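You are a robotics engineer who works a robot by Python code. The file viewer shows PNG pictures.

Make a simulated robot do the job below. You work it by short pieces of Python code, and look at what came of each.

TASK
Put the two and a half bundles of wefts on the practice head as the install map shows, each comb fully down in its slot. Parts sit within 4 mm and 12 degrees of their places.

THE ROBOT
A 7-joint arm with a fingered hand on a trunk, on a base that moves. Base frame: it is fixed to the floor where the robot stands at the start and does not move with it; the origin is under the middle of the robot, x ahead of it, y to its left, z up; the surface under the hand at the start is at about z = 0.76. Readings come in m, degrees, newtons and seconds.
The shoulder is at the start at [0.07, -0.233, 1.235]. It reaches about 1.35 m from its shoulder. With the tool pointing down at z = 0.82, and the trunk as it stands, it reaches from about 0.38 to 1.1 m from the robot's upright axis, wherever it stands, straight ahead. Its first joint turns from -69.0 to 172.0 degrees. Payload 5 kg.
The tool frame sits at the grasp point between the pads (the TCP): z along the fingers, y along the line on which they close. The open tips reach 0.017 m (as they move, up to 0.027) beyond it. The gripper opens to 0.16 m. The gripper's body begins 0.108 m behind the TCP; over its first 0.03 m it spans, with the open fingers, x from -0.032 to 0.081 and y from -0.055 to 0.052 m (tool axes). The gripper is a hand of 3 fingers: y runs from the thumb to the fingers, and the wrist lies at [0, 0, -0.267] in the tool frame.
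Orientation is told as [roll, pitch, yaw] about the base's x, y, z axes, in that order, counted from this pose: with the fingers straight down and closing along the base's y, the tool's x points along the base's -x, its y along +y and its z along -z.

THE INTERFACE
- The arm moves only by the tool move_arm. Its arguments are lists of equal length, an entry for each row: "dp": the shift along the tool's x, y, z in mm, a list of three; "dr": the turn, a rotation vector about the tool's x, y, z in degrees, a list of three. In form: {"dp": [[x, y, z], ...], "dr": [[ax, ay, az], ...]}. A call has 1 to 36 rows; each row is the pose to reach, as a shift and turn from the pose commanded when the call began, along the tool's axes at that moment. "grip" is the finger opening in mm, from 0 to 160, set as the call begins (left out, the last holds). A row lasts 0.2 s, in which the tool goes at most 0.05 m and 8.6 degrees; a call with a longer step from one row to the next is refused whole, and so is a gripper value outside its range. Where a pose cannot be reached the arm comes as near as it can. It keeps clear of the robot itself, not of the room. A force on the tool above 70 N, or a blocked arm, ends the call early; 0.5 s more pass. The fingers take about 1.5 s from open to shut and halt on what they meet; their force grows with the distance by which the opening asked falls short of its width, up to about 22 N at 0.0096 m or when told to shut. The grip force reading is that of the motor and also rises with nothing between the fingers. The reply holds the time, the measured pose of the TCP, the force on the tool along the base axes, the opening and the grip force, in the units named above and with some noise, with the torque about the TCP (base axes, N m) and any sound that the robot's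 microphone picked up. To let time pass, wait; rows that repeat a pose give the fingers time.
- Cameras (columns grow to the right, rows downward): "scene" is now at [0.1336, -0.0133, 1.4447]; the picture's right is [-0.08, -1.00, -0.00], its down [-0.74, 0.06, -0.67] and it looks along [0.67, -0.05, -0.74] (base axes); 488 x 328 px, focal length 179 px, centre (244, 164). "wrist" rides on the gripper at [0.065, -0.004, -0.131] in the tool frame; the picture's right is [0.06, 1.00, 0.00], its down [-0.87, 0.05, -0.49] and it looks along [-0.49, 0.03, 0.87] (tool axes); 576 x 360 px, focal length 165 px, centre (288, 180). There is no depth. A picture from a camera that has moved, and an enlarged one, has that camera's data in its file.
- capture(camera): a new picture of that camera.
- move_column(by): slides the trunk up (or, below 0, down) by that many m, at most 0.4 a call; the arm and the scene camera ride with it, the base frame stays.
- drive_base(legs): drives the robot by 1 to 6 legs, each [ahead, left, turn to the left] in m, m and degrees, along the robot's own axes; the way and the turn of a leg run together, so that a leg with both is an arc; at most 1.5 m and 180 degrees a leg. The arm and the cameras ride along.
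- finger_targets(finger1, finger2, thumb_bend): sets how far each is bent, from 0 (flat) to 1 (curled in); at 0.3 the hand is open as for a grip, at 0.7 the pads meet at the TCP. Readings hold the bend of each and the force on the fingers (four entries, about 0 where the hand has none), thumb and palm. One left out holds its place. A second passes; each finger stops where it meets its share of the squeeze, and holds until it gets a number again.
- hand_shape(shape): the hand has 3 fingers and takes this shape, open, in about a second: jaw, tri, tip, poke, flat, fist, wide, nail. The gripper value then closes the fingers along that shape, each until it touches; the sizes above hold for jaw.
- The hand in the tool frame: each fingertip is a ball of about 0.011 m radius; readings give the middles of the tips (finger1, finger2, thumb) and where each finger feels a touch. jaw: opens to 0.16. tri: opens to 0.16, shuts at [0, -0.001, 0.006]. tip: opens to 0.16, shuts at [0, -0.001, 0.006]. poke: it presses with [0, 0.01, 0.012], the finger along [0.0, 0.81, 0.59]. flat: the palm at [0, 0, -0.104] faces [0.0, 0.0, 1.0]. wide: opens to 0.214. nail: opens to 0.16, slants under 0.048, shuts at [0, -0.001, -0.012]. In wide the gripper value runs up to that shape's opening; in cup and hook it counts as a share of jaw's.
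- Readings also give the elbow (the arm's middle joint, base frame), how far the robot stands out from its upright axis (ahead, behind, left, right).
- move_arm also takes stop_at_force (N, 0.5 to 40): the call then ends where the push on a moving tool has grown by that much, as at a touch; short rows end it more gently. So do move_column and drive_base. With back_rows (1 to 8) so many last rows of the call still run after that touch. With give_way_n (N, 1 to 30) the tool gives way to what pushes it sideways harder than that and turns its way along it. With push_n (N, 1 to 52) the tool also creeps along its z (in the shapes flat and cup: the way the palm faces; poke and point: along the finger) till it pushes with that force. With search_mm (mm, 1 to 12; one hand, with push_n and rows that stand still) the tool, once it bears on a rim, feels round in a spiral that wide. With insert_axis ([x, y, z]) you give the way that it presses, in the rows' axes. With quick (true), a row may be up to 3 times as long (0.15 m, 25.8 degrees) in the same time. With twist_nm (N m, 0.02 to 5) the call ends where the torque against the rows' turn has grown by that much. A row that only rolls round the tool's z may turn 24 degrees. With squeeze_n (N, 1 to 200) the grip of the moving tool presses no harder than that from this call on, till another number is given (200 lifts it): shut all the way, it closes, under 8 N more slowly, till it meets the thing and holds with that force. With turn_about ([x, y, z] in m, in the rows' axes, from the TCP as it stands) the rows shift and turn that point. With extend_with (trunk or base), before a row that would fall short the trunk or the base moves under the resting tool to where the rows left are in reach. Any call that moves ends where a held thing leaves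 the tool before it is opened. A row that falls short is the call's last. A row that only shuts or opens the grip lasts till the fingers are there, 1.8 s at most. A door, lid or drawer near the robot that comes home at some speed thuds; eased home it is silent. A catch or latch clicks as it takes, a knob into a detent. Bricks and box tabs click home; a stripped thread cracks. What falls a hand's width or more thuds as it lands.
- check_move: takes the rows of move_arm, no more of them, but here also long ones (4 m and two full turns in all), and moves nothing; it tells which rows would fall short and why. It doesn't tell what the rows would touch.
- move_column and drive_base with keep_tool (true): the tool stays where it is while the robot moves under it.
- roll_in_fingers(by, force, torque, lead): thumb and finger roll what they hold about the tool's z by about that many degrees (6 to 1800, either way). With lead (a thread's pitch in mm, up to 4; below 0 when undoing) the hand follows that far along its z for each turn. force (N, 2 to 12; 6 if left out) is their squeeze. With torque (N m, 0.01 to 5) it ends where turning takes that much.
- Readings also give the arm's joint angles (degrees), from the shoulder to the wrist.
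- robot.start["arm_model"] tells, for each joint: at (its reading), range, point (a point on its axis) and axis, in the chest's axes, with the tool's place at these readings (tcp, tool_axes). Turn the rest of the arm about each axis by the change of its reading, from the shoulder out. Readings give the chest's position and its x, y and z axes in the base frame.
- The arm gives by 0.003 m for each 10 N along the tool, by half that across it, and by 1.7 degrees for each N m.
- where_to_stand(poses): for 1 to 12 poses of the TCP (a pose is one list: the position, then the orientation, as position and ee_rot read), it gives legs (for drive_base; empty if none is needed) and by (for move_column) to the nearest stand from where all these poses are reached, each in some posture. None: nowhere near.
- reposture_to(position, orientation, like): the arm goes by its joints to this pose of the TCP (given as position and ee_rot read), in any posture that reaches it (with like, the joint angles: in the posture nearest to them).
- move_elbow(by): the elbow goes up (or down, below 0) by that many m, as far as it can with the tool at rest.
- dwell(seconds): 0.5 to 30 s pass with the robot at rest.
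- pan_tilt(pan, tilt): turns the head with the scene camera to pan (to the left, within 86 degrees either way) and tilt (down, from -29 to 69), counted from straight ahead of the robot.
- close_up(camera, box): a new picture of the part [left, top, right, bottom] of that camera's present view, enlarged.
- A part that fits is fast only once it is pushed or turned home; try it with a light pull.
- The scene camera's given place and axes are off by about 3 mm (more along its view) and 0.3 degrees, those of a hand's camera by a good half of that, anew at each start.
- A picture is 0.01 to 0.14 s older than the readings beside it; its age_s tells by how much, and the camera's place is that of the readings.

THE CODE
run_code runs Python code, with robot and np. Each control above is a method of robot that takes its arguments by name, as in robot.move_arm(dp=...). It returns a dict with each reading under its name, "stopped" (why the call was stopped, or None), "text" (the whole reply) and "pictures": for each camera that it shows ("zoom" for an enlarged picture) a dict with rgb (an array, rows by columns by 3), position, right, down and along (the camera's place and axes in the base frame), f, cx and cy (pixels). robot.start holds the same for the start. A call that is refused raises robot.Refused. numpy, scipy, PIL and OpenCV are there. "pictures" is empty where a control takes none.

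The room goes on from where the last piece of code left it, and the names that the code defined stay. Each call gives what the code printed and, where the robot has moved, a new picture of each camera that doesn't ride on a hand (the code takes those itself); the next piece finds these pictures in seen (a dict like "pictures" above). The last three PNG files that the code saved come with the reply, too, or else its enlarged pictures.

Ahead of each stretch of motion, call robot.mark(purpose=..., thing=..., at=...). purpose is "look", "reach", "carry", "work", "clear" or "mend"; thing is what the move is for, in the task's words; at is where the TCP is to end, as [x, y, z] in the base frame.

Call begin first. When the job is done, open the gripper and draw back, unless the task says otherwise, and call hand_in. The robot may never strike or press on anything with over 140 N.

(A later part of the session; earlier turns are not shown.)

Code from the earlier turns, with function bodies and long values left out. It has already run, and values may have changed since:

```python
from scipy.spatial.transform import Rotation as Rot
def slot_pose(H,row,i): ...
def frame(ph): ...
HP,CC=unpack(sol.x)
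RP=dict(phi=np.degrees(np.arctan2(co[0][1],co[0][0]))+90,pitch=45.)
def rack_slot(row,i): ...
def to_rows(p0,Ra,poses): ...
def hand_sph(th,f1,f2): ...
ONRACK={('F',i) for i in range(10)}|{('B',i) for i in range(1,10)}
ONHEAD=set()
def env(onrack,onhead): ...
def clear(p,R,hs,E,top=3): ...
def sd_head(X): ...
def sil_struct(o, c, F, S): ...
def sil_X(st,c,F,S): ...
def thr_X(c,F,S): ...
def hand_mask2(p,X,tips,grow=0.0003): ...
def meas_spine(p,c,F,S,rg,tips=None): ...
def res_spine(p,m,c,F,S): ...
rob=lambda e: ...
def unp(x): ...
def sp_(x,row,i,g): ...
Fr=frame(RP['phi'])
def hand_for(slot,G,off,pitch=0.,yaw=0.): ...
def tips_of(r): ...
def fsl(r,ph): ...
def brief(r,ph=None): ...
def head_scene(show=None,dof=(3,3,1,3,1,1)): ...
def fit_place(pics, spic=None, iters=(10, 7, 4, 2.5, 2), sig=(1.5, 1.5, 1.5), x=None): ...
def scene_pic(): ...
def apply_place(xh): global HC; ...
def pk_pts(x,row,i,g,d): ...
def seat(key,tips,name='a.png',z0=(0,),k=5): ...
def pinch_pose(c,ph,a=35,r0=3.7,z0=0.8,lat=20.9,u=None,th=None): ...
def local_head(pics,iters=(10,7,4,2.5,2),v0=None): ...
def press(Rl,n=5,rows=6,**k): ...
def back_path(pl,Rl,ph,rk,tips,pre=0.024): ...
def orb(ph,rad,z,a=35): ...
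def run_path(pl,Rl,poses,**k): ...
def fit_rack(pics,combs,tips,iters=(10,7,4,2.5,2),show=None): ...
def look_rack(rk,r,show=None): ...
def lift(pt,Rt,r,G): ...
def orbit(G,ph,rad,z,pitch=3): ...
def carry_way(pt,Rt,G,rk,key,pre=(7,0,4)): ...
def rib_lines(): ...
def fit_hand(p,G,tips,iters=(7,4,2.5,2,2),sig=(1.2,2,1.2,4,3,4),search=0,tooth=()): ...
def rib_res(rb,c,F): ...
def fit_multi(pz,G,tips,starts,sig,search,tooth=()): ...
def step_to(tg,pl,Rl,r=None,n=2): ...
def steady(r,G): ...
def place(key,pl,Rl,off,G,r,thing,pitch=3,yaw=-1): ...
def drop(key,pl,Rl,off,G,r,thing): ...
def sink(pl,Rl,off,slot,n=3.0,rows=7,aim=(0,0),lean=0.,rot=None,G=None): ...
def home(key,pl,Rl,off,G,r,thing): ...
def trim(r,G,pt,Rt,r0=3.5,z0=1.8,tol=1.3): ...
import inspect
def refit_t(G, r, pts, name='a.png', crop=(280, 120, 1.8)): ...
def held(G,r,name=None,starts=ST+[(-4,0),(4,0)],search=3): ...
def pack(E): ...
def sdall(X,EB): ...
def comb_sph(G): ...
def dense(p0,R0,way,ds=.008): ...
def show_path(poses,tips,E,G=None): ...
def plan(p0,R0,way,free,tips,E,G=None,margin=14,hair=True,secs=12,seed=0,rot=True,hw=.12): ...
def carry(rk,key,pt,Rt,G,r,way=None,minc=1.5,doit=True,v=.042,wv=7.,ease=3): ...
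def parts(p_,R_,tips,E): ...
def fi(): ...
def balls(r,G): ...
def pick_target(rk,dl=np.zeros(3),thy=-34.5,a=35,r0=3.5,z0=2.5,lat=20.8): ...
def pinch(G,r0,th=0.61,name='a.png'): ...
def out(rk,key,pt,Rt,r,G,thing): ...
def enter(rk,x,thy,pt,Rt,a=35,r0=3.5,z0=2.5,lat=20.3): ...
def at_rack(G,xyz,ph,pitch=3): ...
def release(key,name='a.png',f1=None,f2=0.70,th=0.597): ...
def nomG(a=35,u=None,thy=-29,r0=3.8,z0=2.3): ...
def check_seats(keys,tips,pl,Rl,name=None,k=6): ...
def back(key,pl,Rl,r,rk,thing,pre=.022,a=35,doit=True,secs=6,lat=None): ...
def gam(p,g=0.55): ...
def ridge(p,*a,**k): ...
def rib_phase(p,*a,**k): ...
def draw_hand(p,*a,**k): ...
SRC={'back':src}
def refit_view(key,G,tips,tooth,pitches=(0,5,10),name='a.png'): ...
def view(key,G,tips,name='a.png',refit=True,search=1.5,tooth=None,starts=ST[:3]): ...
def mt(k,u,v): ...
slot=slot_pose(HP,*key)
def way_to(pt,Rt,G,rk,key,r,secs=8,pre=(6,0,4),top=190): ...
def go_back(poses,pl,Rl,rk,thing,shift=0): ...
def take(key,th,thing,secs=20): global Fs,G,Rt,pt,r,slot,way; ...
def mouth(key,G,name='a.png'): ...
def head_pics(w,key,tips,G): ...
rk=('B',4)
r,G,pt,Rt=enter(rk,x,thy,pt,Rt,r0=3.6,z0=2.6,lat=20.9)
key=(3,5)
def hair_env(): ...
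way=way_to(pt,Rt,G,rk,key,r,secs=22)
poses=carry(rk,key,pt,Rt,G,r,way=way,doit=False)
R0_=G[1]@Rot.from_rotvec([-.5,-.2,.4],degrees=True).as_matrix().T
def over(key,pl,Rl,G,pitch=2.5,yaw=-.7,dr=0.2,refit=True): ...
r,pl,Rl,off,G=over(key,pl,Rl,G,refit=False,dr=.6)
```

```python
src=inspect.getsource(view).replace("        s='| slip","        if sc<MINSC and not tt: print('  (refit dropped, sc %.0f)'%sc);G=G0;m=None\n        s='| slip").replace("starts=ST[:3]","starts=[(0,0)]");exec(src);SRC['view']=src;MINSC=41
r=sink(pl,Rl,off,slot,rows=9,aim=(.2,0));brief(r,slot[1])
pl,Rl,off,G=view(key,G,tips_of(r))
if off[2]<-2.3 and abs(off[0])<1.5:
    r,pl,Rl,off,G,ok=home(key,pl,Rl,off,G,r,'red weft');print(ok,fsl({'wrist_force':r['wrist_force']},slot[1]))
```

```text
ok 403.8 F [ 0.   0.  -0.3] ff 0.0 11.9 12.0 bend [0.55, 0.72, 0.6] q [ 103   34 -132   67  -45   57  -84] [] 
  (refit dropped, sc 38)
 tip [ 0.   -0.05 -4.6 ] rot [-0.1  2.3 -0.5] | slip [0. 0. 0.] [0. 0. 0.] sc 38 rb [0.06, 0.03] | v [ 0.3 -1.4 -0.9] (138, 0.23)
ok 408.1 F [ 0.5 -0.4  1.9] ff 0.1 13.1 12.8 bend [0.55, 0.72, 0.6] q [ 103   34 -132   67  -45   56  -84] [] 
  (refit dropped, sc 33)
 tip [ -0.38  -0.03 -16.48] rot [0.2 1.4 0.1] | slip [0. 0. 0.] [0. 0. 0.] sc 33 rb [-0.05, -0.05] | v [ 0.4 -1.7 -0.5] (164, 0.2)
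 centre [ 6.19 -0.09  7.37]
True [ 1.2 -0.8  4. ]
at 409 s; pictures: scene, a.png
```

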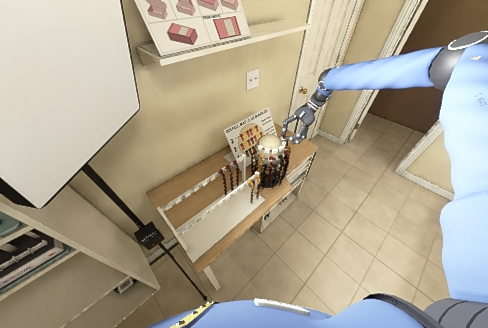

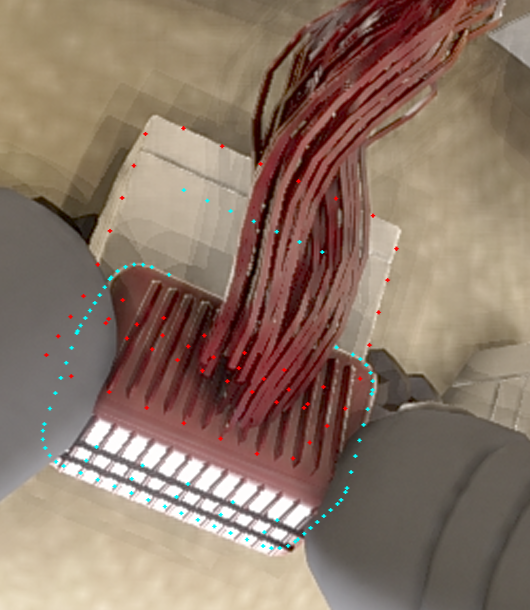

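```python
r,pl,Rl,cs=release(key,'a.png',f2=0.695,th=0.588);print(r['fingertips'])
check_seats([(3,5),(2,6),(2,5),(2,4)],tips_of(r),pl,Rl,'b.png')
rk=('F',1)
poses=back(key,pl,Rl,r,rk,'gold weft',doit=False,secs=12,lat=0.0);show_path(poses,tips_of(r),env(ONRACK,ONHEAD))
```

```text
ok 409.8 F [0.1 0.  1.1] ff 0.1 0.0 0.1 bend [0.55, 0.69, 0.58] q [ 103   34 -132   67  -45   56  -84] [] 
 spine centre [ 6.2  -0.22  7.98] rot [ 0.7  3.8 -0.7] v [ 0.54 -0.36  0.35] (167, 0.22) 0.25
[[0.0153, 0.0408, 0.0064], [-0.0149, 0.0139, 0.0061], [-0.0001, -0.0355, 0.0051]]
(3, 5) [ 6.3 -0.3  7. ] [ 0.2 -0.1 -0.4] 61 37
(2, 6) [6.6 0.4 8.2] [-0.8  0.5  1. ] 73 68
(2, 5) [6.4 0.1 7.6] [ 0.4 -1.2  1.4] 57 44
(2, 4) [ 6.6 -0.2  8.1] [-0.6  0.5 -0.9] 42 41
 plan 306 1623 -> 1480
 back 16 ((6.7, 'thumb', 'spineF1'), 13) every row is in reach
   [-31. 260. 100.] rad 85 (1.9, 'thumb', 'spine3.5')
   [-27. 268. 104.] rad 93 (2.4, 'thumb', 'spine3.5')
   [-19. 283. 117.] rad 110 (15.5, 'thumb', 'spine3.5')
   [  1. 285. 134.] rad 122 (33.0, 'thumb', 'spine3.5')
   [ 22. 277. 146.] rad 129 (44.9, 'thumb', 'spine3.5')
   [ 31. 247. 138.] rad 117 (34.7, 'thumb', 'spine3.5')
   [ 40. 215. 129.] rad 112 (34.7, 'thumb', 'pocket3.4')
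   [ 49. 184. 120.] rad 117 (27.4, 'thumb', 'pocket3.3')
   [ 59. 153. 111.] rad 130 (29.2, 'thumb', 'pocket3.3')
   [ 63. 119. 100.] rad 146 (36.7, 'thumb', 'spine2.3')
   [56. 79. 86.] rad 163 (36.7, 'thumb', 'spine2.2')
   [49. 39. 73.] rad 187 (51.8, 'thumb', 'spine2.2')
   [43. -2. 59.] rad 216 (46.9, 'thumb', 'spineF0')
   [ 35. -35.  46.] rad 242 (30.6, 'thumb', 'spineF0')
   [ 24. -47.  30.] rad 249 (13.1, 'thumb', 'spineF0')
   [ 19. -52.  24.] rad 251 (6.7, 'thumb', 'spineF1')
at 410 s; pictures: scene, a.png, b.png
```

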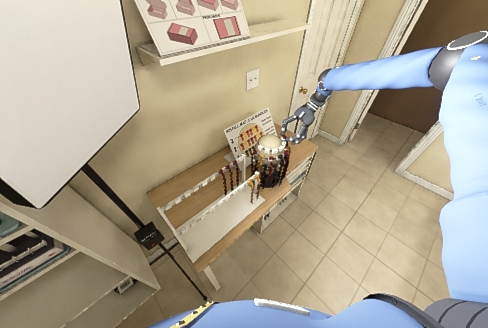

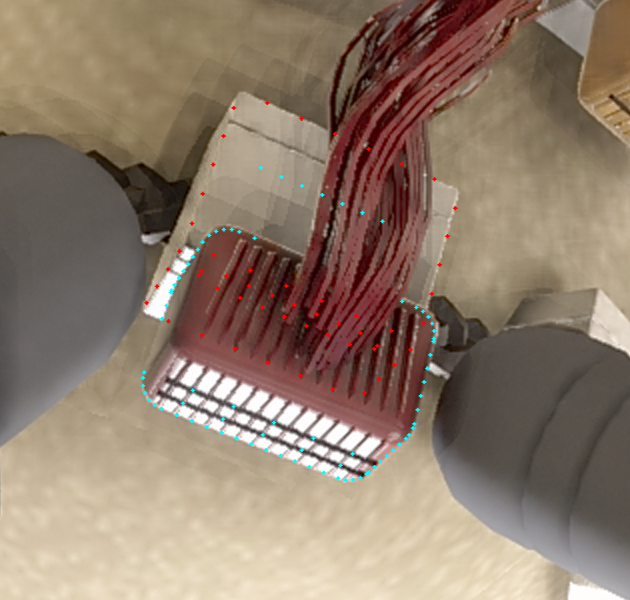

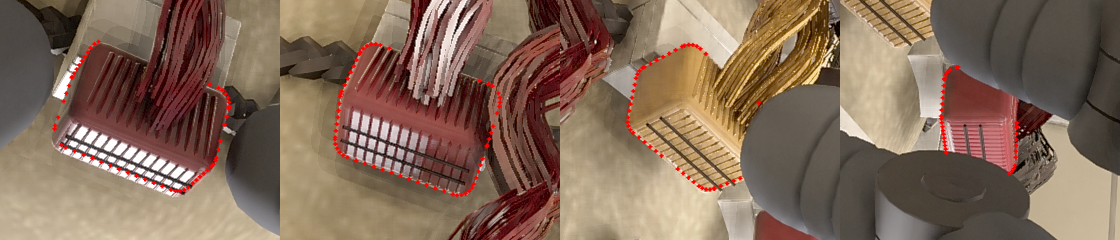

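```python
COL='gold'
r=go_back(poses,pl,Rl,rk,'gold weft',0)
x,thy,(pt,Rt)=look_rack(rk,r,show='a.png')
```

```text
ok 414.1 F [ 0.5 -0.1  0. ] ff 0.0 0.1 0.1 bend [0.55, 0.69, 0.58] q [  88   45 -114  128  -38  -37    3] [] 
[[0.0153, 0.0408, 0.0064], [-0.0146, 0.0112, 0.006], [-0.0001, -0.0355, 0.0051]]
 rack [ 1.43  0.3   0.54  0.19 -0.17] 126 0.38 thumb [-36.2   2.3]
at 414 s; pictures: scene, a.png
```

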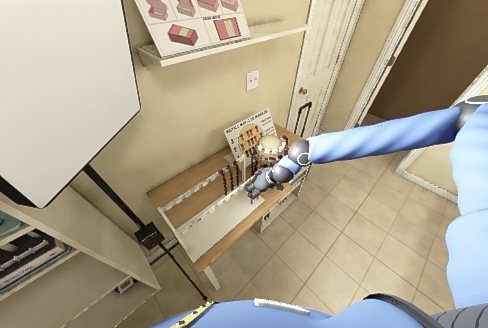

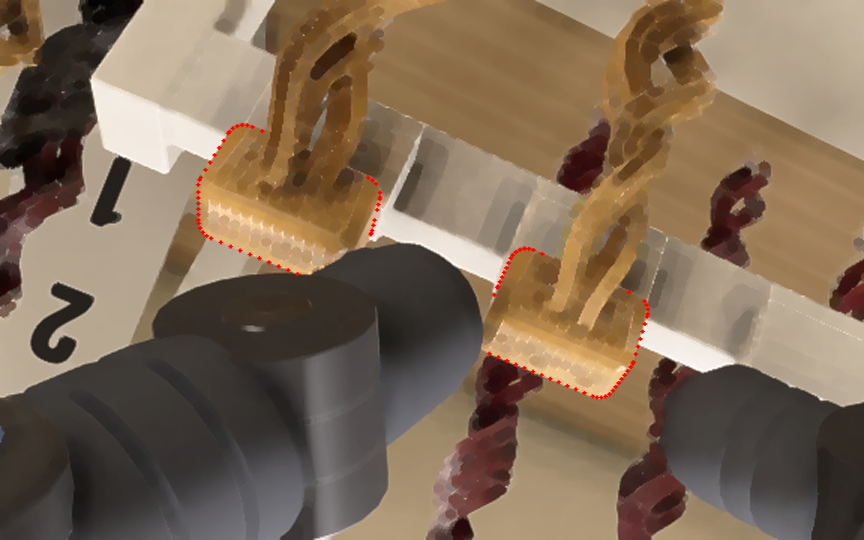

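```python
r,G,pt,Rt=enter(rk,x,thy,pt,Rt,r0=3.6,z0=3.0,lat=20.6)
```

```text
ok 415.8 F [-1.   2.5  0. ] ff 0.1 0.0 2.8 bend [0.55, 0.69, 0.58] q [  86   44 -114  126  -37  -38    2] [] 
 held 57.5 0.23 [0.2, 0.2] [ -9.5 -16.7  10.4] rot [ 2.9  3.  -0.9] balls [ 4.3 21.   2.7] [  7.2 -27.8   1.9]
at 416 s; pictures: scene, a.png
```

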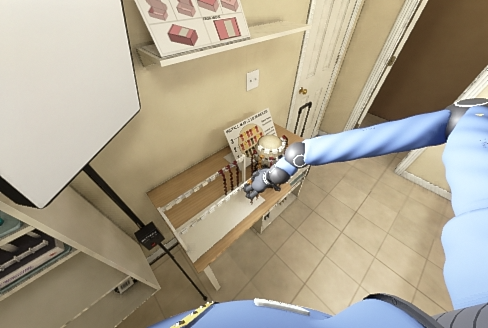

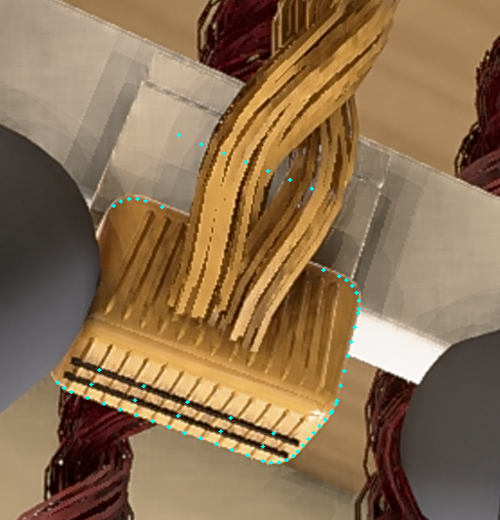

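```python
key=(3,4);take(key,0.612,'gold weft',secs=15)
```

```text
ok 416.8 F [-0.3  3.2 -0.1] ff 0.0 6.6 10.9 bend [0.55, 0.74, 0.6] q [  86   44 -114  126  -37  -38    3] [] 
 held 50.8 0.25 [0.16, 0.14] [ -9.6 -17.3  10.3] rot [-1.3  3.3  0.4] balls [ 4.4 20.7  3.1] [  7.  -20.5   5.6]
Traceback (most recent call last):
  File "code208", line 1, in <module>
    key=(3,4);take(key,0.612,'gold weft',secs=15)
              ~~~~^^^^^^^^^^^^^^^^^^^^^^^^^^^^^^^
  File "code174", line 4, in take
    b=np.array(balls(r,G));assert (np.abs(b[:,0]-1)<5.2).all() and (np.abs(b[:,2]-1)<4.5).all() and r['finger forces'][1]>6
                                  ^^^^^^^^^^^^^^^^^^^^^^^^^^^^^^^^^^^^^^^^^^^^^^^^^^^^^^^^^^^^^^^^^^^^^^^^^^^^^^^^^^^^^^^^^
AssertionError
at 417 s; pictures: scene, a.png
```

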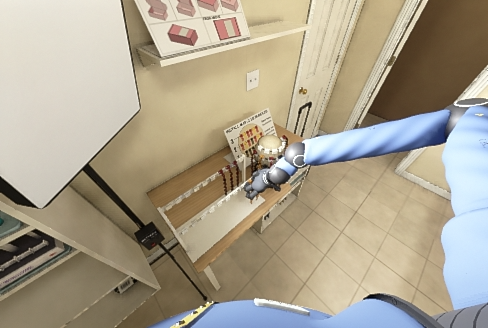

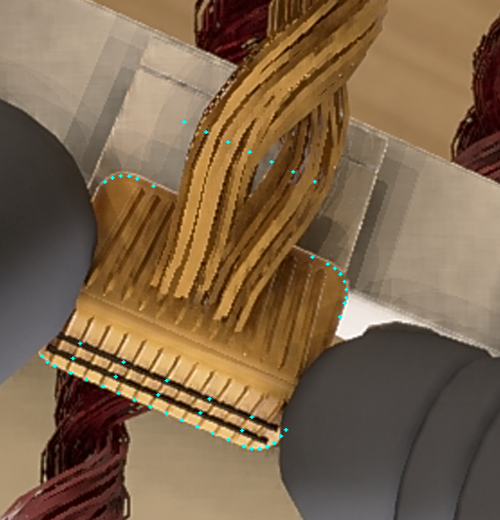

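```python
print(r['fingertips'],r['touch'])
for t_ in r['touch'][1:]: print(((np.array(t_)-G[0])@G[1]*1000).round(1))
```

```text
[[0.0153, 0.0408, 0.0064], [-0.0143, 0.0025, 0.001], [0.0001, -0.0359, 0.0062]] [None, [-0.0122, -0.0046, 0.0019], [-0.0026, -0.0271, 0.0059]]
[  6.1 -13.1   5.4]
[ 5.  11.5  2.6]
at 417 s; pictures: none, as the robot has not moved
```

```python
robot.mark(purpose='mend',thing='grip on the gold weft',at=(pt+Fr@np.array([-.002,.002,-.002])).round(4).tolist())
r=robot.finger_targets(finger2=0.70);brief(r,RP['phi']);print(r['fingertips'])
tg=(pt+Fr@np.array([-2.3,2.0,-2.0])/1000,Rt)
r=robot.move_arm(**to_rows(pt,Rt,[tg,tg]));brief(r,RP['phi']);print(r['fingertips'])
G,pt,Rt=held((G[0]-Rt.T@Fr@np.array([-2,0,-1.7])/1000+[0,.003,0],G[1]),r,'a.png',starts=[(0,0),(3,0),(-3,0)],search=5)
```

```text
ok 417.7 F [0.9 3.2 1. ] ff 0.0 0.0 2.8 bend [0.55, 0.7, 0.6] q [  86   44 -114  127  -37  -38    3] [] 
[[0.0153, 0.0408, 0.0064], [-0.0147, 0.0106, 0.006], [0.0001, -0.0368, 0.0074]]
ok 418.2 F [2.4 0.8 2.8] ff 0.0 0.1 5.3 bend [0.55, 0.71, 0.6] q [  86   44 -114  126  -36  -38    2] [] 
[[0.0153, 0.0408, 0.0064], [-0.0149, 0.0094, 0.0059], [0.0002, -0.0359, 0.007]]
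 held 62.1 0.16 [0.12, 0.13] [ -8.8 -16.2   8.3] rot [1.1 1.4 0.1] balls [ 1.9 21.6  0.3] [  4.1 -26.1   0. ]
at 418 s; pictures: scene, a.png
```

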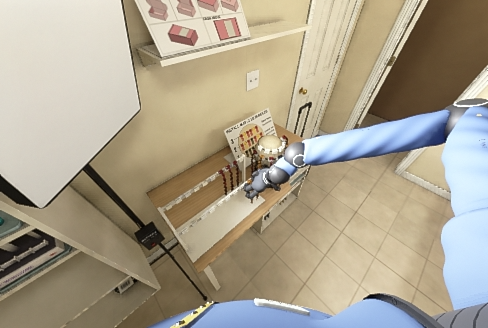

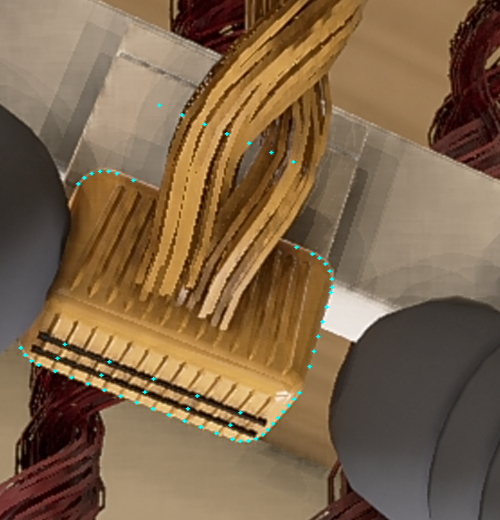

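```python
take(key,0.615,'gold weft',secs=15)
```

```text
ok 419.4 F [0.5 2.4 1.4] ff 0.0 12.1 17.6 bend [0.55, 0.72, 0.6] q [  86   44 -114  126  -36  -38    2] [] 
 held 47.5 0.24 [0.27, 0.27] [ -9.7 -14.    7.9] rot [ 0.7  1.5 -2.3] balls [ 2.9 20.4  1.5] [  4.6 -20.9   2.7]
ok 420.9 F [-0.  -0.7  0.4] ff 0.0 14.7 14.6 bend [0.55, 0.71, 0.62] q [  89   45 -114  129  -39  -37    5] [] 
 held 45.7 0.24 [0.26, 0.28] [ -9.3 -11.2   8.1] rot [ 2.1  1.1 -3.5] balls [ 2.  19.8  0.7] [  5.3 -20.8   2.8]
[[0.0153, 0.0408, 0.0064], [-0.015, 0.0092, 0.0039], [-0.0004, -0.0288, 0.0054]]
 plan 376 1298 -> 1231
 carry 13 ((13.6, 'thumb', 'spine3.5'), 12) every row is in reach
   [ 22. -47.  40.] rad 247 (18.5, 'comb', 'rpF1')
   [ 34. -35.  52.] rad 242 (23.5, 'comb', 'spineF0')
   [44. -7. 62.] rad 221 (32.2, 'comb', 'spineF0')
   [54. 29. 73.] rad 197 (47.8, 'comb', 'spineF0')
   [63. 64. 83.] rad 178 (54.6, 'thumb', 'spine2.2')
   [73. 99. 94.] rad 165 (49.9, 'thumb', 'spine2.3')
   [ 83. 134. 104.] rad 159 (48.1, 'comb', 'spine2.3')
   [ 93. 169. 115.] rad 162 (55.7, 'comb', 'spine2.3')
   [ 88. 200. 123.] rad 156 (55.8, 'comb', 'spine2.4')
   [ 60. 224. 127.] rad 133 (44.1, 'comb', 'pocket3.4')
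   [ 33. 239. 128.] rad 115 (26.5, 'comb', 'pocket3.4')
   [ 14. 235. 124.] rad 97 (9.1, 'comb', 'pocket3.4')
   [  7. 234. 122.] rad 90 (3.8, 'comb', 'pocket3.4')
at 421 s; pictures: scene, a.png
```

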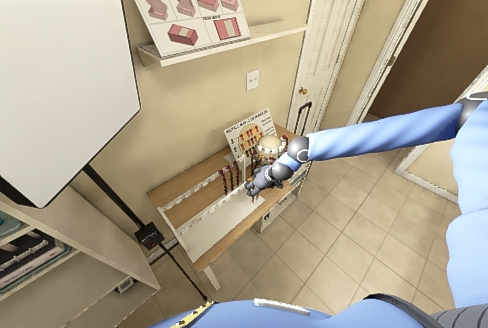

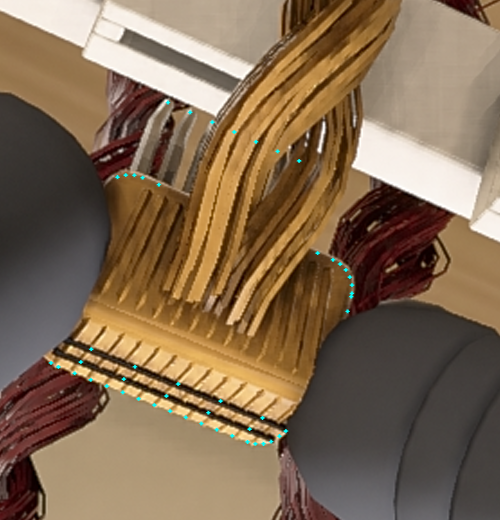

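```python
r=carry(rk,key,pt,Rt,G,r,way=way,minc=6)
pl,Rl,off,G=view(key,G,tips_of(r))
print(parts(*hand_for(slot,G,(0,0,-16.3),1.5,-.5),tips_of(r),env(ONRACK,ONHEAD)))
```

```text
carry 13 ((13.6, 'thumb', 'spine3.5'), 12) every row is in reach
ok 424.4 F [-0.3 -0.3  0.1] ff 0.0 14.7 14.7 bend [0.55, 0.71, 0.62] q [  99   54 -114   92  -43   27  -52] [] 
 tip [4.98 0.36 3.61] rot [-0.   2.1  0.3] | slip [ 0.4  0.  -0. ] [-0.  -0.8  0.5] sc 45 rb [0.19, 0.18] | v [-1.  -1.   0.5] (289, 0.33)
{'thumb': (1.8, 'pocket3.4'), 'f1': (16.8, 'spine2.4'), 'f2': (4.7, 'pocket3.4'), 'body': (107.8, 'spine3.5'), 'cam': (144.0, 'spine3.5')}
at 425 s; pictures: scene, a.png
```

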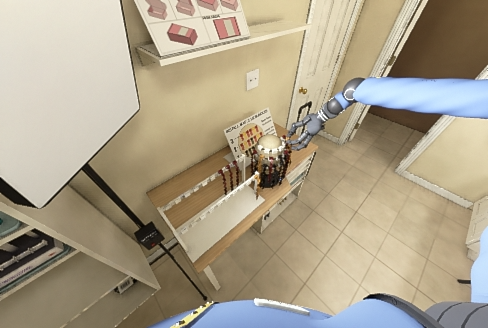

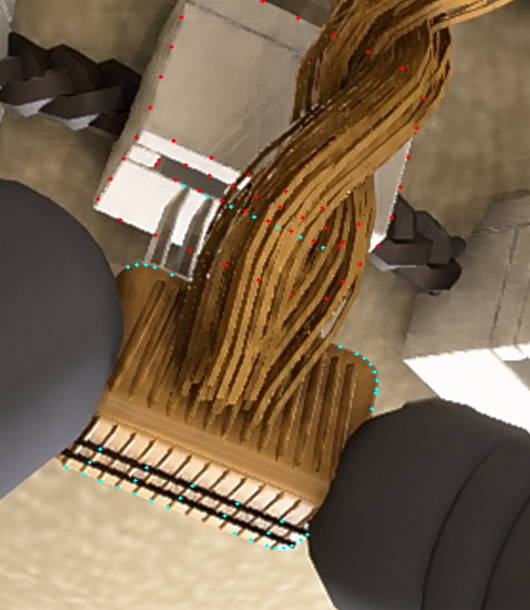

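```python
pl,Rl,off,G=view(key,G,tips_of(r),tooth=[(0,184,192),(1,207,202)],name=None)
r,pl,Rl,off,G=over(key,pl,Rl,G,refit=False,dr=.4)
```

```text
tip [4.31 0.13 3.68] rot [-0.3  3.3  0.4] | slip [-0.2 -0.1 -0.1] [-0.3  1.2  0.1] sc 45 rb [0.16, 0.23] | v [-1.  -1.   0.5] (289, 0.33)
ok 425.4 F [ 0.3  0.2 -0.3] ff 0.0 14.8 14.8 bend [0.55, 0.71, 0.62] q [  99   54 -114   92  -43   25  -51] [] 
 tip [1.97 0.9  2.51] rot [ 0.3  2.7 -0.5]  | v [ 1.1 -1.5  0.5] (266, 0.32)
at 426 s; pictures: scene, a.png
```

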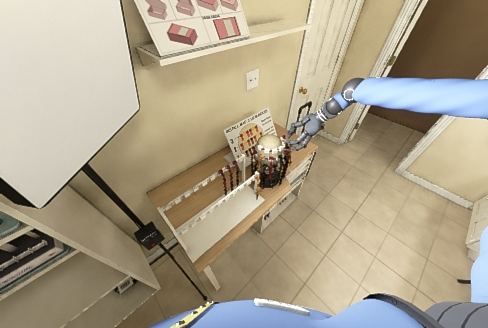

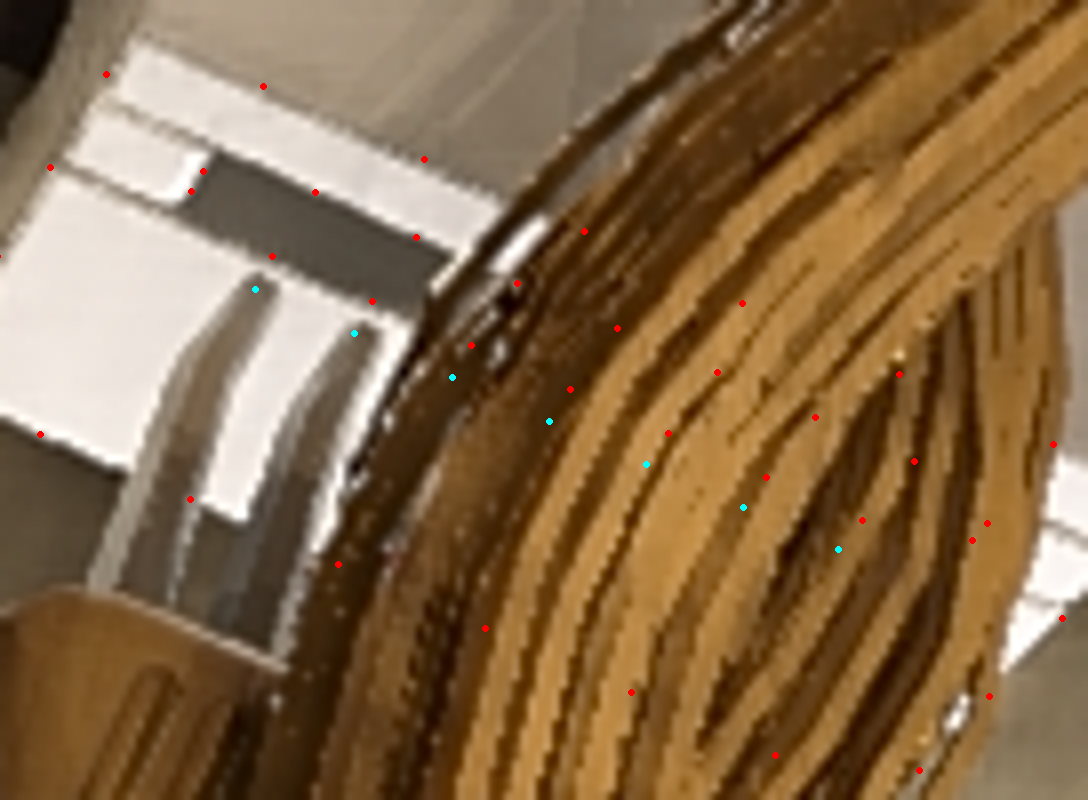

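```python
def seat_it(key,thing,aim=.3):
    global r,pl,Rl,off,G,ok
    r=sink(pl,Rl,off,slot,rows=7+int(max(0,off[2]-1.7)),aim=(aim,0));brief(r,slot[1]);f_=fsl({'wrist_force':r['wrist_force']},slot[1])
    G_=G;pl,Rl,off,G=view(key,G,tips_of(r),refit=f_[2]>1.2);ok=False
    if off[2]<-2.3 and abs(off[0])<1.6 and f_[2]<2.2:
        r,pl,Rl,off,G,ok=home(key,pl,Rl,off,G,r,thing);print(ok,fsl({'wrist_force':r['wrist_force']},slot[1]),r['fingertips'][1:])
    else: print('CHECK',f_)
seat_it(key,'gold weft')
```

```text
ok 427.2 F [-0.   0.1  0.2] ff 0.0 14.6 15.0 bend [0.55, 0.71, 0.62] q [  98   54 -114   92  -42   25  -51] [] 
 tip [ 0.33 -0.24 -4.48] rot [ 0.4  2.7 -0.5]  | v [-0.9 -1.4  0.4] (197, 0.23)
ok 431.4 F [0.5 0.6 1.9] ff 0.0 15.6 15.3 bend [0.55, 0.71, 0.62] q [  98   52 -114   91  -43   25  -51] [] 
 tip [ -0.37  -0.18 -15.39] rot [ 0.3  1.5 -0.7] | slip [-0.2 -0.3  0.4] [ 0.5  0.6 -0.5] sc 43 rb [0.35, 0.33] | v [-0.3 -0.6  0.3] (177, 0.18)
 centre [ 6.25 -0.39  8.45]
True [ 0.6 -0.8  4.4] [[-0.015, 0.0092, 0.0039], [-0.0004, -0.0288, 0.0054]]
at 431 s; pictures: scene, a.png
```

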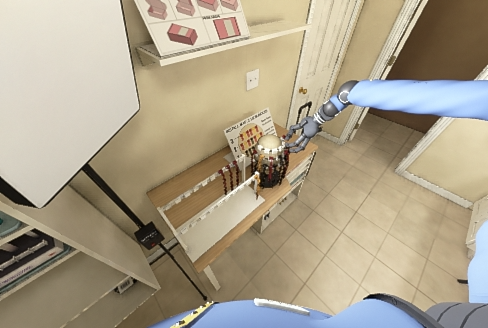

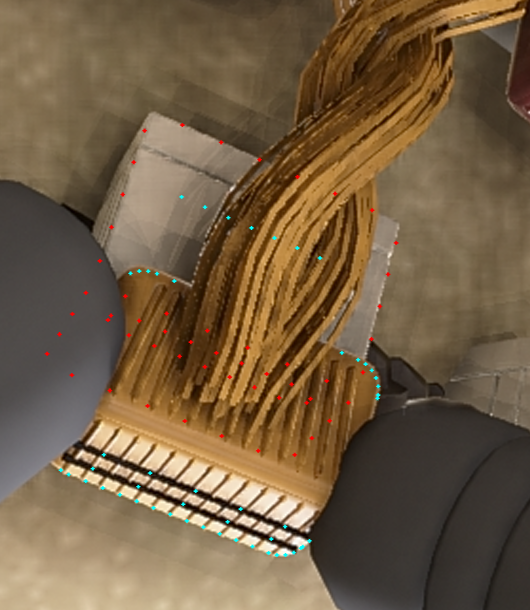

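```python
print(parts(pl,Rl,(-34,40.8,13),env(ONRACK,ONHEAD)))
r,pl,Rl,cs=release(key,'a.png',f2=0.69,th=0.595);print(r['fingertips'])
COL='red';check_seats([(3,4),(2,5),(2,4),(2,3)],tips_of(r),pl,Rl,'b.png')
rk=('B',3)
poses=back(key,pl,Rl,r,rk,'red weft',doit=False,secs=12,lat=0.0);show_path(poses,tips_of(r),env(ONRACK,ONHEAD))
```

```text
{'thumb': (0.4, 'spine3.5'), 'f1': (18.3, 'spine2.4'), 'f2': (7.4, 'pocket3.4'), 'body': (108.0, 'spine3.5'), 'cam': (143.9, 'spine3.5')}
ok 433.4 F [ 1.1 -1.9  1. ] ff 0.1 0.0 0.2 bend [0.55, 0.69, 0.59] q [  98   52 -114   91  -43   25  -51] [] 
 spine centre [ 7.13 -0.56  8.45] rot [ 1.8  3.6 -0.6] v [-0.83 -1.54  0.87] (183, 0.22) 0.39
[[0.0153, 0.0408, 0.0064], [-0.0158, 0.0131, 0.0055], [0.0003, -0.0349, 0.0047]]
(3, 4) [ 6.6 -0.7  7.1] [ 1.1  0.2 -0.3] 59 40
(2, 5) [7.2 0.  8.6] [-0.5  0.5  0.6] 76 72
(2, 4) [6.4 0.4 7.8] [-1.1 -0.3  0.6] 71 56
(2, 3) [ 6.6 -0.5  7.1] [-0.  -0.6  0.3] 46 42
 plan 271 1396 -> 1315
 back 15 ((8.0, 'thumb', 'spineB3'), 12) every row is in reach
   [  5. 229. 101.] rad 85 (1.2, 'thumb', 'spine3.4')
   [ 11. 234. 104.] rad 93 (2.4, 'thumb', 'spine3.4')
   [ 27. 242. 118.] rad 111 (17.6, 'thumb', 'spine3.4')
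   [ 43. 231. 136.] rad 121 (35.1, 'thumb', 'spine3.4')
   [ 40. 198. 140.] rad 108 (28.4, 'thumb', 'spine3.4')
   [ 25. 157. 135.] rad 97 (35.1, 'thumb', 'pocket3.3')
   [ 11. 115. 130.] rad 104 (30.3, 'thumb', 'pocket3.2')
   [ -4.  74. 126.] rad 128 (31.1, 'thumb', 'pocket3.1')
   [-18.  32. 121.] rad 160 (49.7, 'thumb', 'pocket3.1')
   [-33. -10. 116.] rad 197 (74.4, 'f1', 'spineF0')
   [-47. -51. 112.] rad 236 (58.4, 'thumb', 'spineB1')
   [-61. -93. 107.] rad 277 (46.0, 'thumb', 'spineB1')
   [ -74. -127.  100.] rad 311 (32.6, 'thumb', 'spineB2')
   [ -86. -140.   85.] rad 324 (15.2, 'thumb', 'spineB2')
   [ -91. -144.   79.] rad 329 (8.0, 'thumb', 'spineB3')
at 433 s; pictures: scene, a.png, b.png
```

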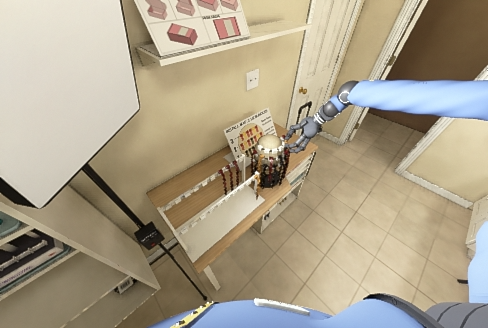

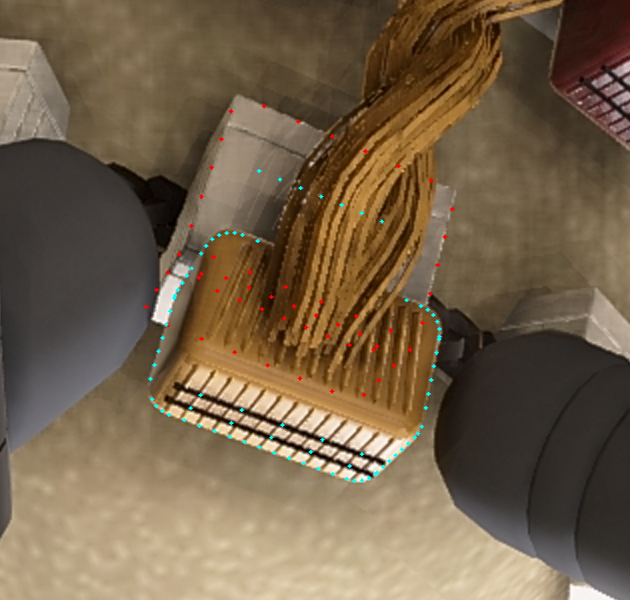

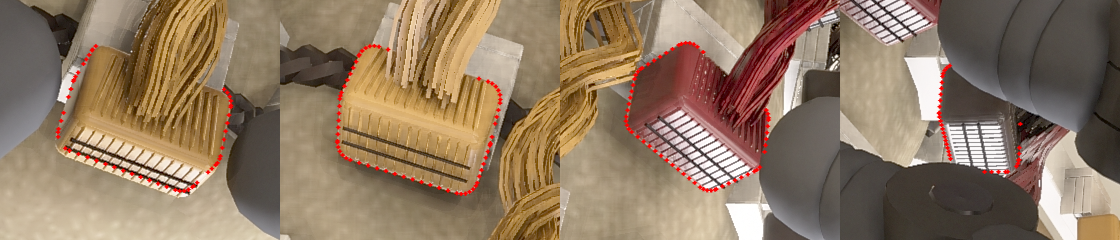

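```python
r=go_back(poses,pl,Rl,rk,'red weft',-1.0)
x,thy,(pt,Rt)=look_rack(rk,r,show='a.png')
```

```text
ok 437.5 F [ 0.1 -0.3  0.2] ff 0.0 0.0 0.1 bend [0.55, 0.69, 0.59] q [  93   28 -110  124  -50  -36   23] [] 
[[0.0153, 0.0408, 0.0064], [-0.0151, 0.0134, 0.0059], [0.0004, -0.0344, 0.0045]]
 rack [ 0.94 -0.27  0.2   0.37 -0.19 -0.19] 335 0.37 thumb [-34.6   2.6]
at 438 s; pictures: scene, a.png
```

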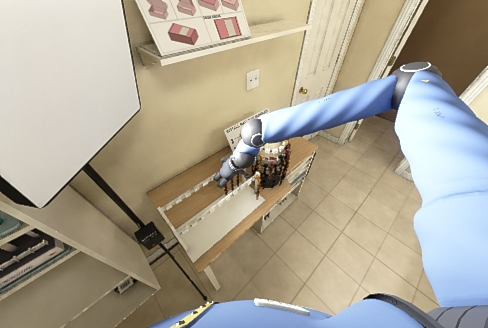

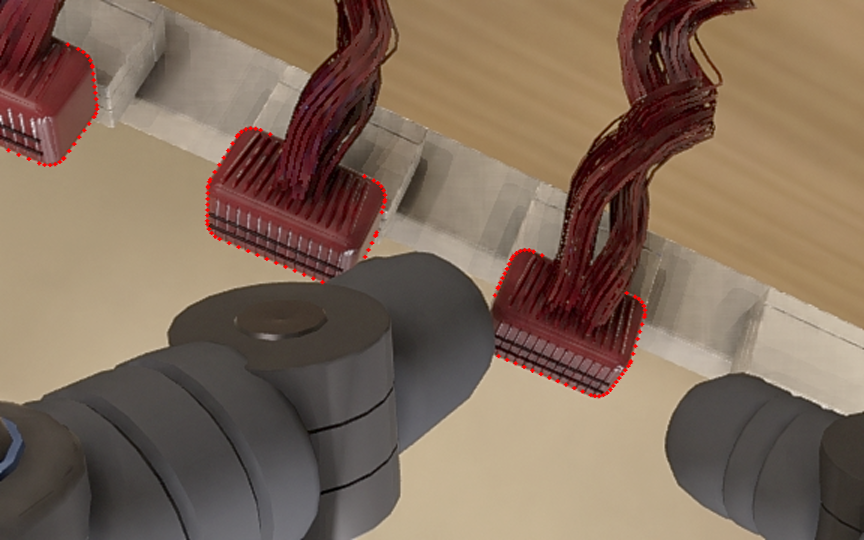

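```python
r,G,pt,Rt=enter(rk,x,thy,pt,Rt,r0=2.8,z0=2.2,lat=20.7)
```

```text
ok 439.2 F [1.8 4.8 5.8] ff 0.0 0.1 6.5 bend [0.55, 0.69, 0.59] q [  91   26 -110  121  -49  -37   22] [] 
 held 65.0 0.24 [0.16, 0.15] [ -9.4 -14.8   8. ] rot [ 2.   1.7 -1.4] balls [ 3.3 21.9  1.4] [  5.7 -28.3  -0.4]
at 439 s; pictures: scene, a.png
```

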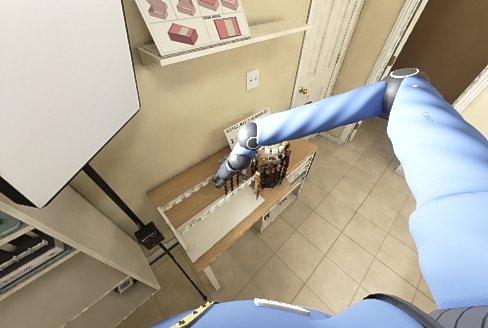

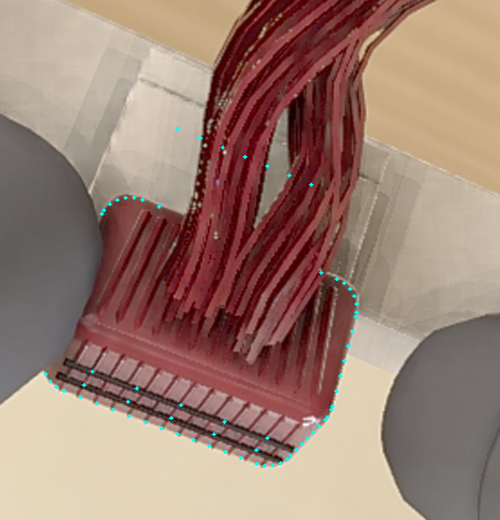

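```python
key=(3,3);take(key,0.61,'red weft',secs=20)
```

```text
ok 440.2 F [1.8 4.7 4.4] ff 0.0 12.3 19.5 bend [0.55, 0.72, 0.6] q [  91   26 -110  121  -49  -37   22] [] 
 held 48.2 0.23 [0.11, 0.1] [ -9.6 -14.4   7.9] rot [ 0.5  1.1 -1.6] balls [ 3.8 19.7  1.3] [  5.3 -21.3   2.8]
ok 442.4 F [ 0.3  0.  -0.1] ff 0.0 15.1 15.2 bend [0.55, 0.71, 0.61] q [  93   27 -109  123  -51  -35   24] [] 
 held 45.9 0.36 [0.21, 0.19] [ -9.1 -10.6   8.1] rot [ 4.7  0.2 -4.6] balls [ 2.1 20.2  0.7] [  5.5 -20.6   4.6]
[[0.0153, 0.0408, 0.0064], [-0.0155, 0.0097, 0.0033], [-0.0003, -0.0285, 0.0043]]
 plan 420 1536 -> 1304
 carry 15 ((12.6, 'thumb', 'spine3.4'), 14) every row is in reach
   [ -92. -141.   98.] rad 326 (18.8, 'comb', 'rpB3')
   [ -85. -131.  116.] rad 315 (27.8, 'comb', 'spineB2')
   [ -75. -111.  142.] rad 296 (50.5, 'comb', 'spineB2')
   [-65. -82. 168.] rad 266 (77.0, 'comb', 'spineB2')
   [-55. -53. 194.] rad 237 (104.7, 'comb', 'spineB1')
   [-36. -23. 205.] rad 210 (122.2, 'comb', 'spineB1')
   [ -8.   6. 202.] rad 188 (125.9, 'comb', 'pocket3.1')
   [ 19.  36. 198.] rad 172 (112.9, 'comb', 'pocket3.1')
   [ 47.  65. 195.] rad 165 (106.2, 'comb', 'pocket3.2')
   [ 72.  95. 191.] rad 166 (104.1, 'comb', 'pocket3.2')
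   [ 70. 126. 171.] rad 150 (79.1, 'comb', 'pocket3.2')
   [ 61. 157. 148.] rad 132 (50.8, 'comb', 'pocket3.3')
   [ 49. 180. 130.] rad 117 (29.3, 'comb', 'pocket3.3')
   [ 30. 185. 124.] rad 98 (10.0, 'comb', 'pocket3.3')
   [ 22. 187. 122.] rad 90 (3.8, 'comb', 'pocket3.3')
at 442 s; pictures: scene, a.png
```

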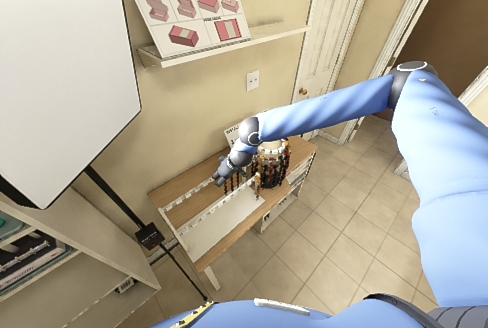

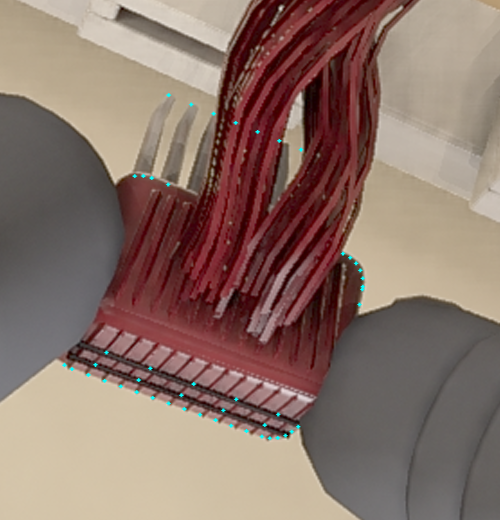

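```python
print(clear(*hand_for(slot,G,(0,0,-16.3),1.5,-.5),hand_sph(*tips_of(r)),env(ONRACK,ONHEAD),4))
r=carry(rk,key,pt,Rt,G,r,way=way,minc=6)
pl,Rl,off,G=view(key,G,tips_of(r))
```

```text
[(1.3, 'thumb', 'pocket3.3'), (4.0, 'thumb', 'spine3.4'), (5.6, 'f2', 'pocket3.3'), (6.9, 'thumb', 'pocket3.4')]
 carry 15 ((12.6, 'thumb', 'spine3.4'), 14) every row is in reach
ok 445.9 F [ 0.7 -0.5 -0.3] ff 0.0 15.1 15.3 bend [0.55, 0.71, 0.61] q [  94   61 -108  111  -38   -2  -19] [] 
 tip [ 5.62 -0.4   4.66] rot [-0.4  3.2  0.3] | slip [ 0.2 -0.1  0.1] [-0.6  0.1  0.7] sc 49 rb [0.2, 0.2] | v [ 0.  -1.   1.3] (368, 0.3)
at 446 s; pictures: scene, a.png
```

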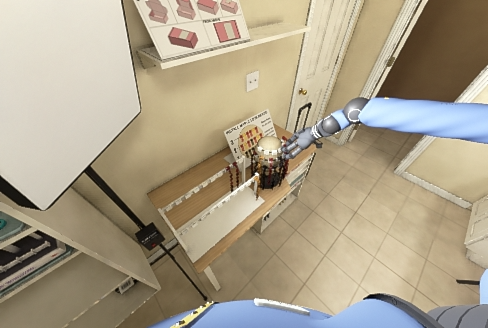

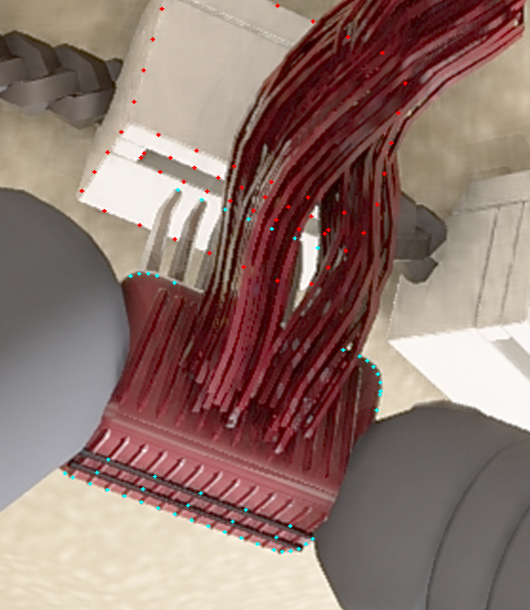

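```python
r,pl,Rl,off,G=over(key,pl,Rl,G,refit=False,dr=.3)
```

```text
ok 446.8 F [-0.2 -0.  -0.4] ff 0.0 15.1 15.3 bend [0.55, 0.71, 0.61] q [  93   60 -108  110  -38   -3  -19] [] 
 tip [0.62 0.5  1.28] rot [ 0.1  2.7 -0.2]  | v [ 0.4 -0.2  1.1] (276, 0.29)
at 447 s; pictures: scene, a.png
```

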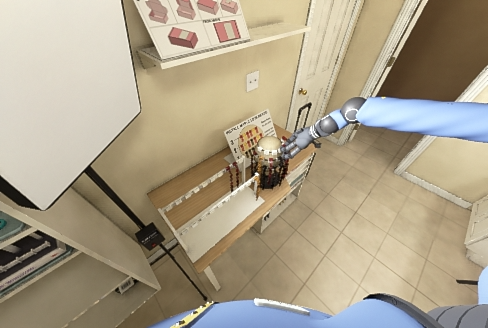

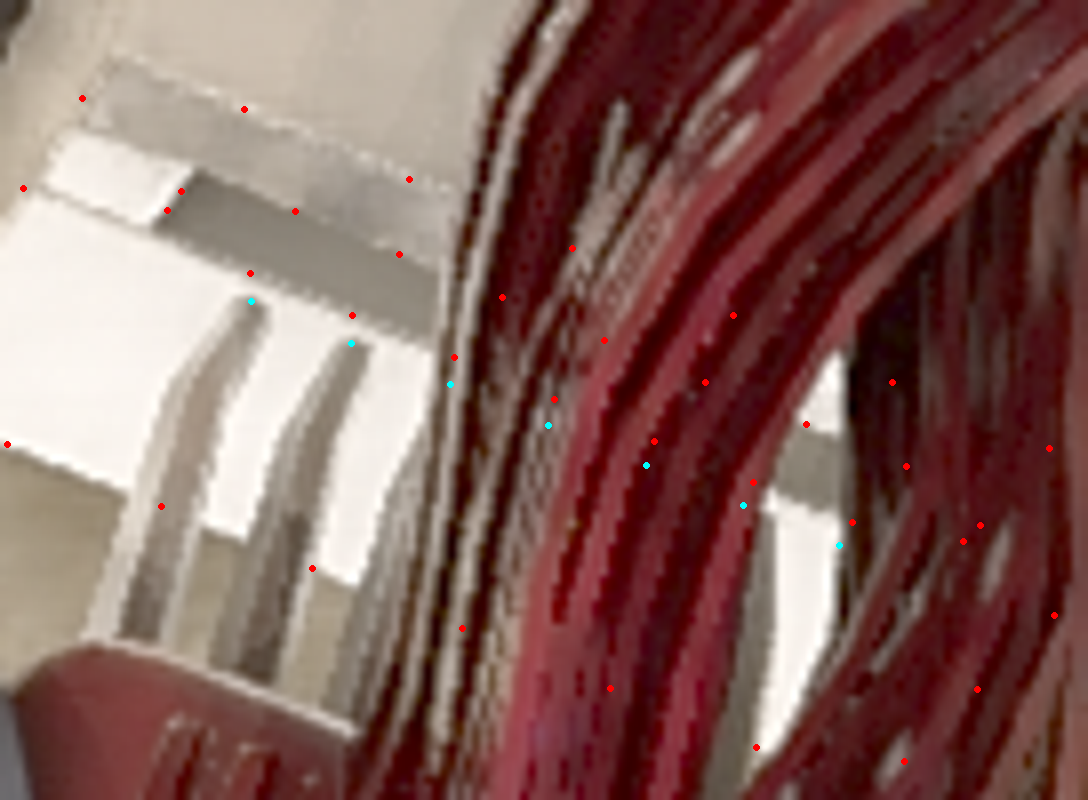

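```python
seat_it(key,'red weft',aim=.1)
for t_ in ((-32,40.8,13),(-33.5,40.8,13)): print(clear(pl,Rl,hand_sph(*t_),env(ONRACK,ONHEAD),2))
```

```text
ok 448.7 F [ 0.1  0.4 -0.1] ff 0.0 15.1 15.0 bend [0.55, 0.71, 0.61] q [  93   60 -108  110  -37   -3  -19] [] 
 tip [ 0.39  0.06 -6.38] rot [ 0.1  2.8 -0.2]  | v [-0.2 -0.3  0.7] (205, 0.26)
ok 453.0 F [ 1.2 -1.3  2. ] ff 0.0 12.3 7.7 bend [0.55, 0.73, 0.61] q [  93   59 -108  109  -39   -3  -19] [] 
  (refit dropped, sc 17)
 tip [ -0.79  -1.39 -17.71] rot [-0.   0.8 -0.3] | slip [0. 0. 0.] [0. 0. 0.] sc 17 rb [None, None] | v [0.5 0.1 2.4] (183, 0.31)
 centre [ 5.52 -1.41  6.21]
True [ 3.6 -4.1  2.3] [[-0.0152, 0.0035, 0.0014], [-0.0002, -0.034, 0.0072]]
[(1.5, 'thumb', 'pocket3.3'), (1.5, 'thumb', 'spine3.4')]
[(0.3, 'thumb', 'spine3.4'), (2.6, 'thumb', 'pocket3.3')]
at 454 s; pictures: scene, a.png
```

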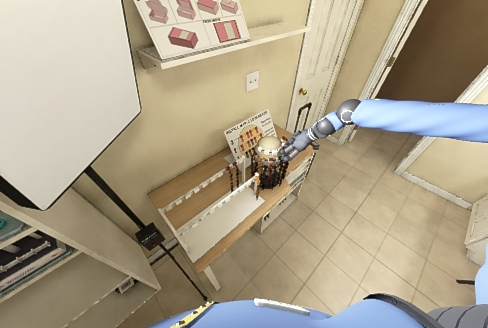

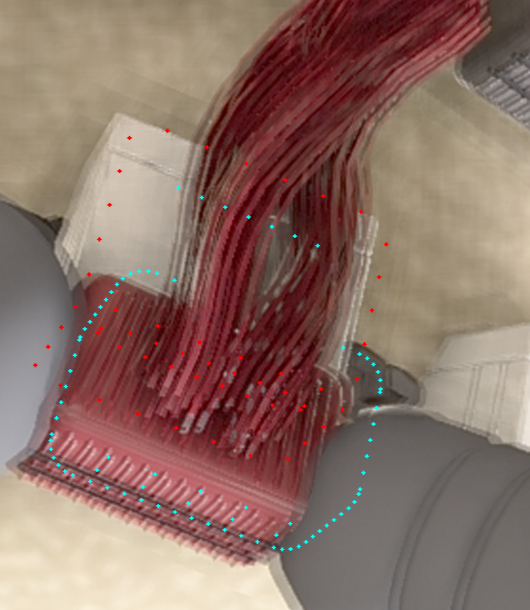

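```python
r,pl,Rl,cs=release(key,'a.png',f2=0.69,th=0.597);print(r['fingertips'],r['touch'])
```

```text
ok 455.0 F [ 1.2 -3.2  1. ] ff 0.0 0.1 2.2 bend [0.55, 0.7, 0.6] q [  93   59 -108  109  -39   -3  -18] [] 
 spine centre [6.41 0.6  7.82] rot [0.1 3.3 0.2] v [ 1.5  -0.64  0.56] (180, 0.31) 0.25
[[0.0153, 0.0408, 0.0064], [-0.015, 0.0118, 0.0038], [-0.0003, -0.0349, 0.0056]] [None, None, [0.0003, -0.049, -0.0018]]
at 455 s; pictures: scene, a.png
```

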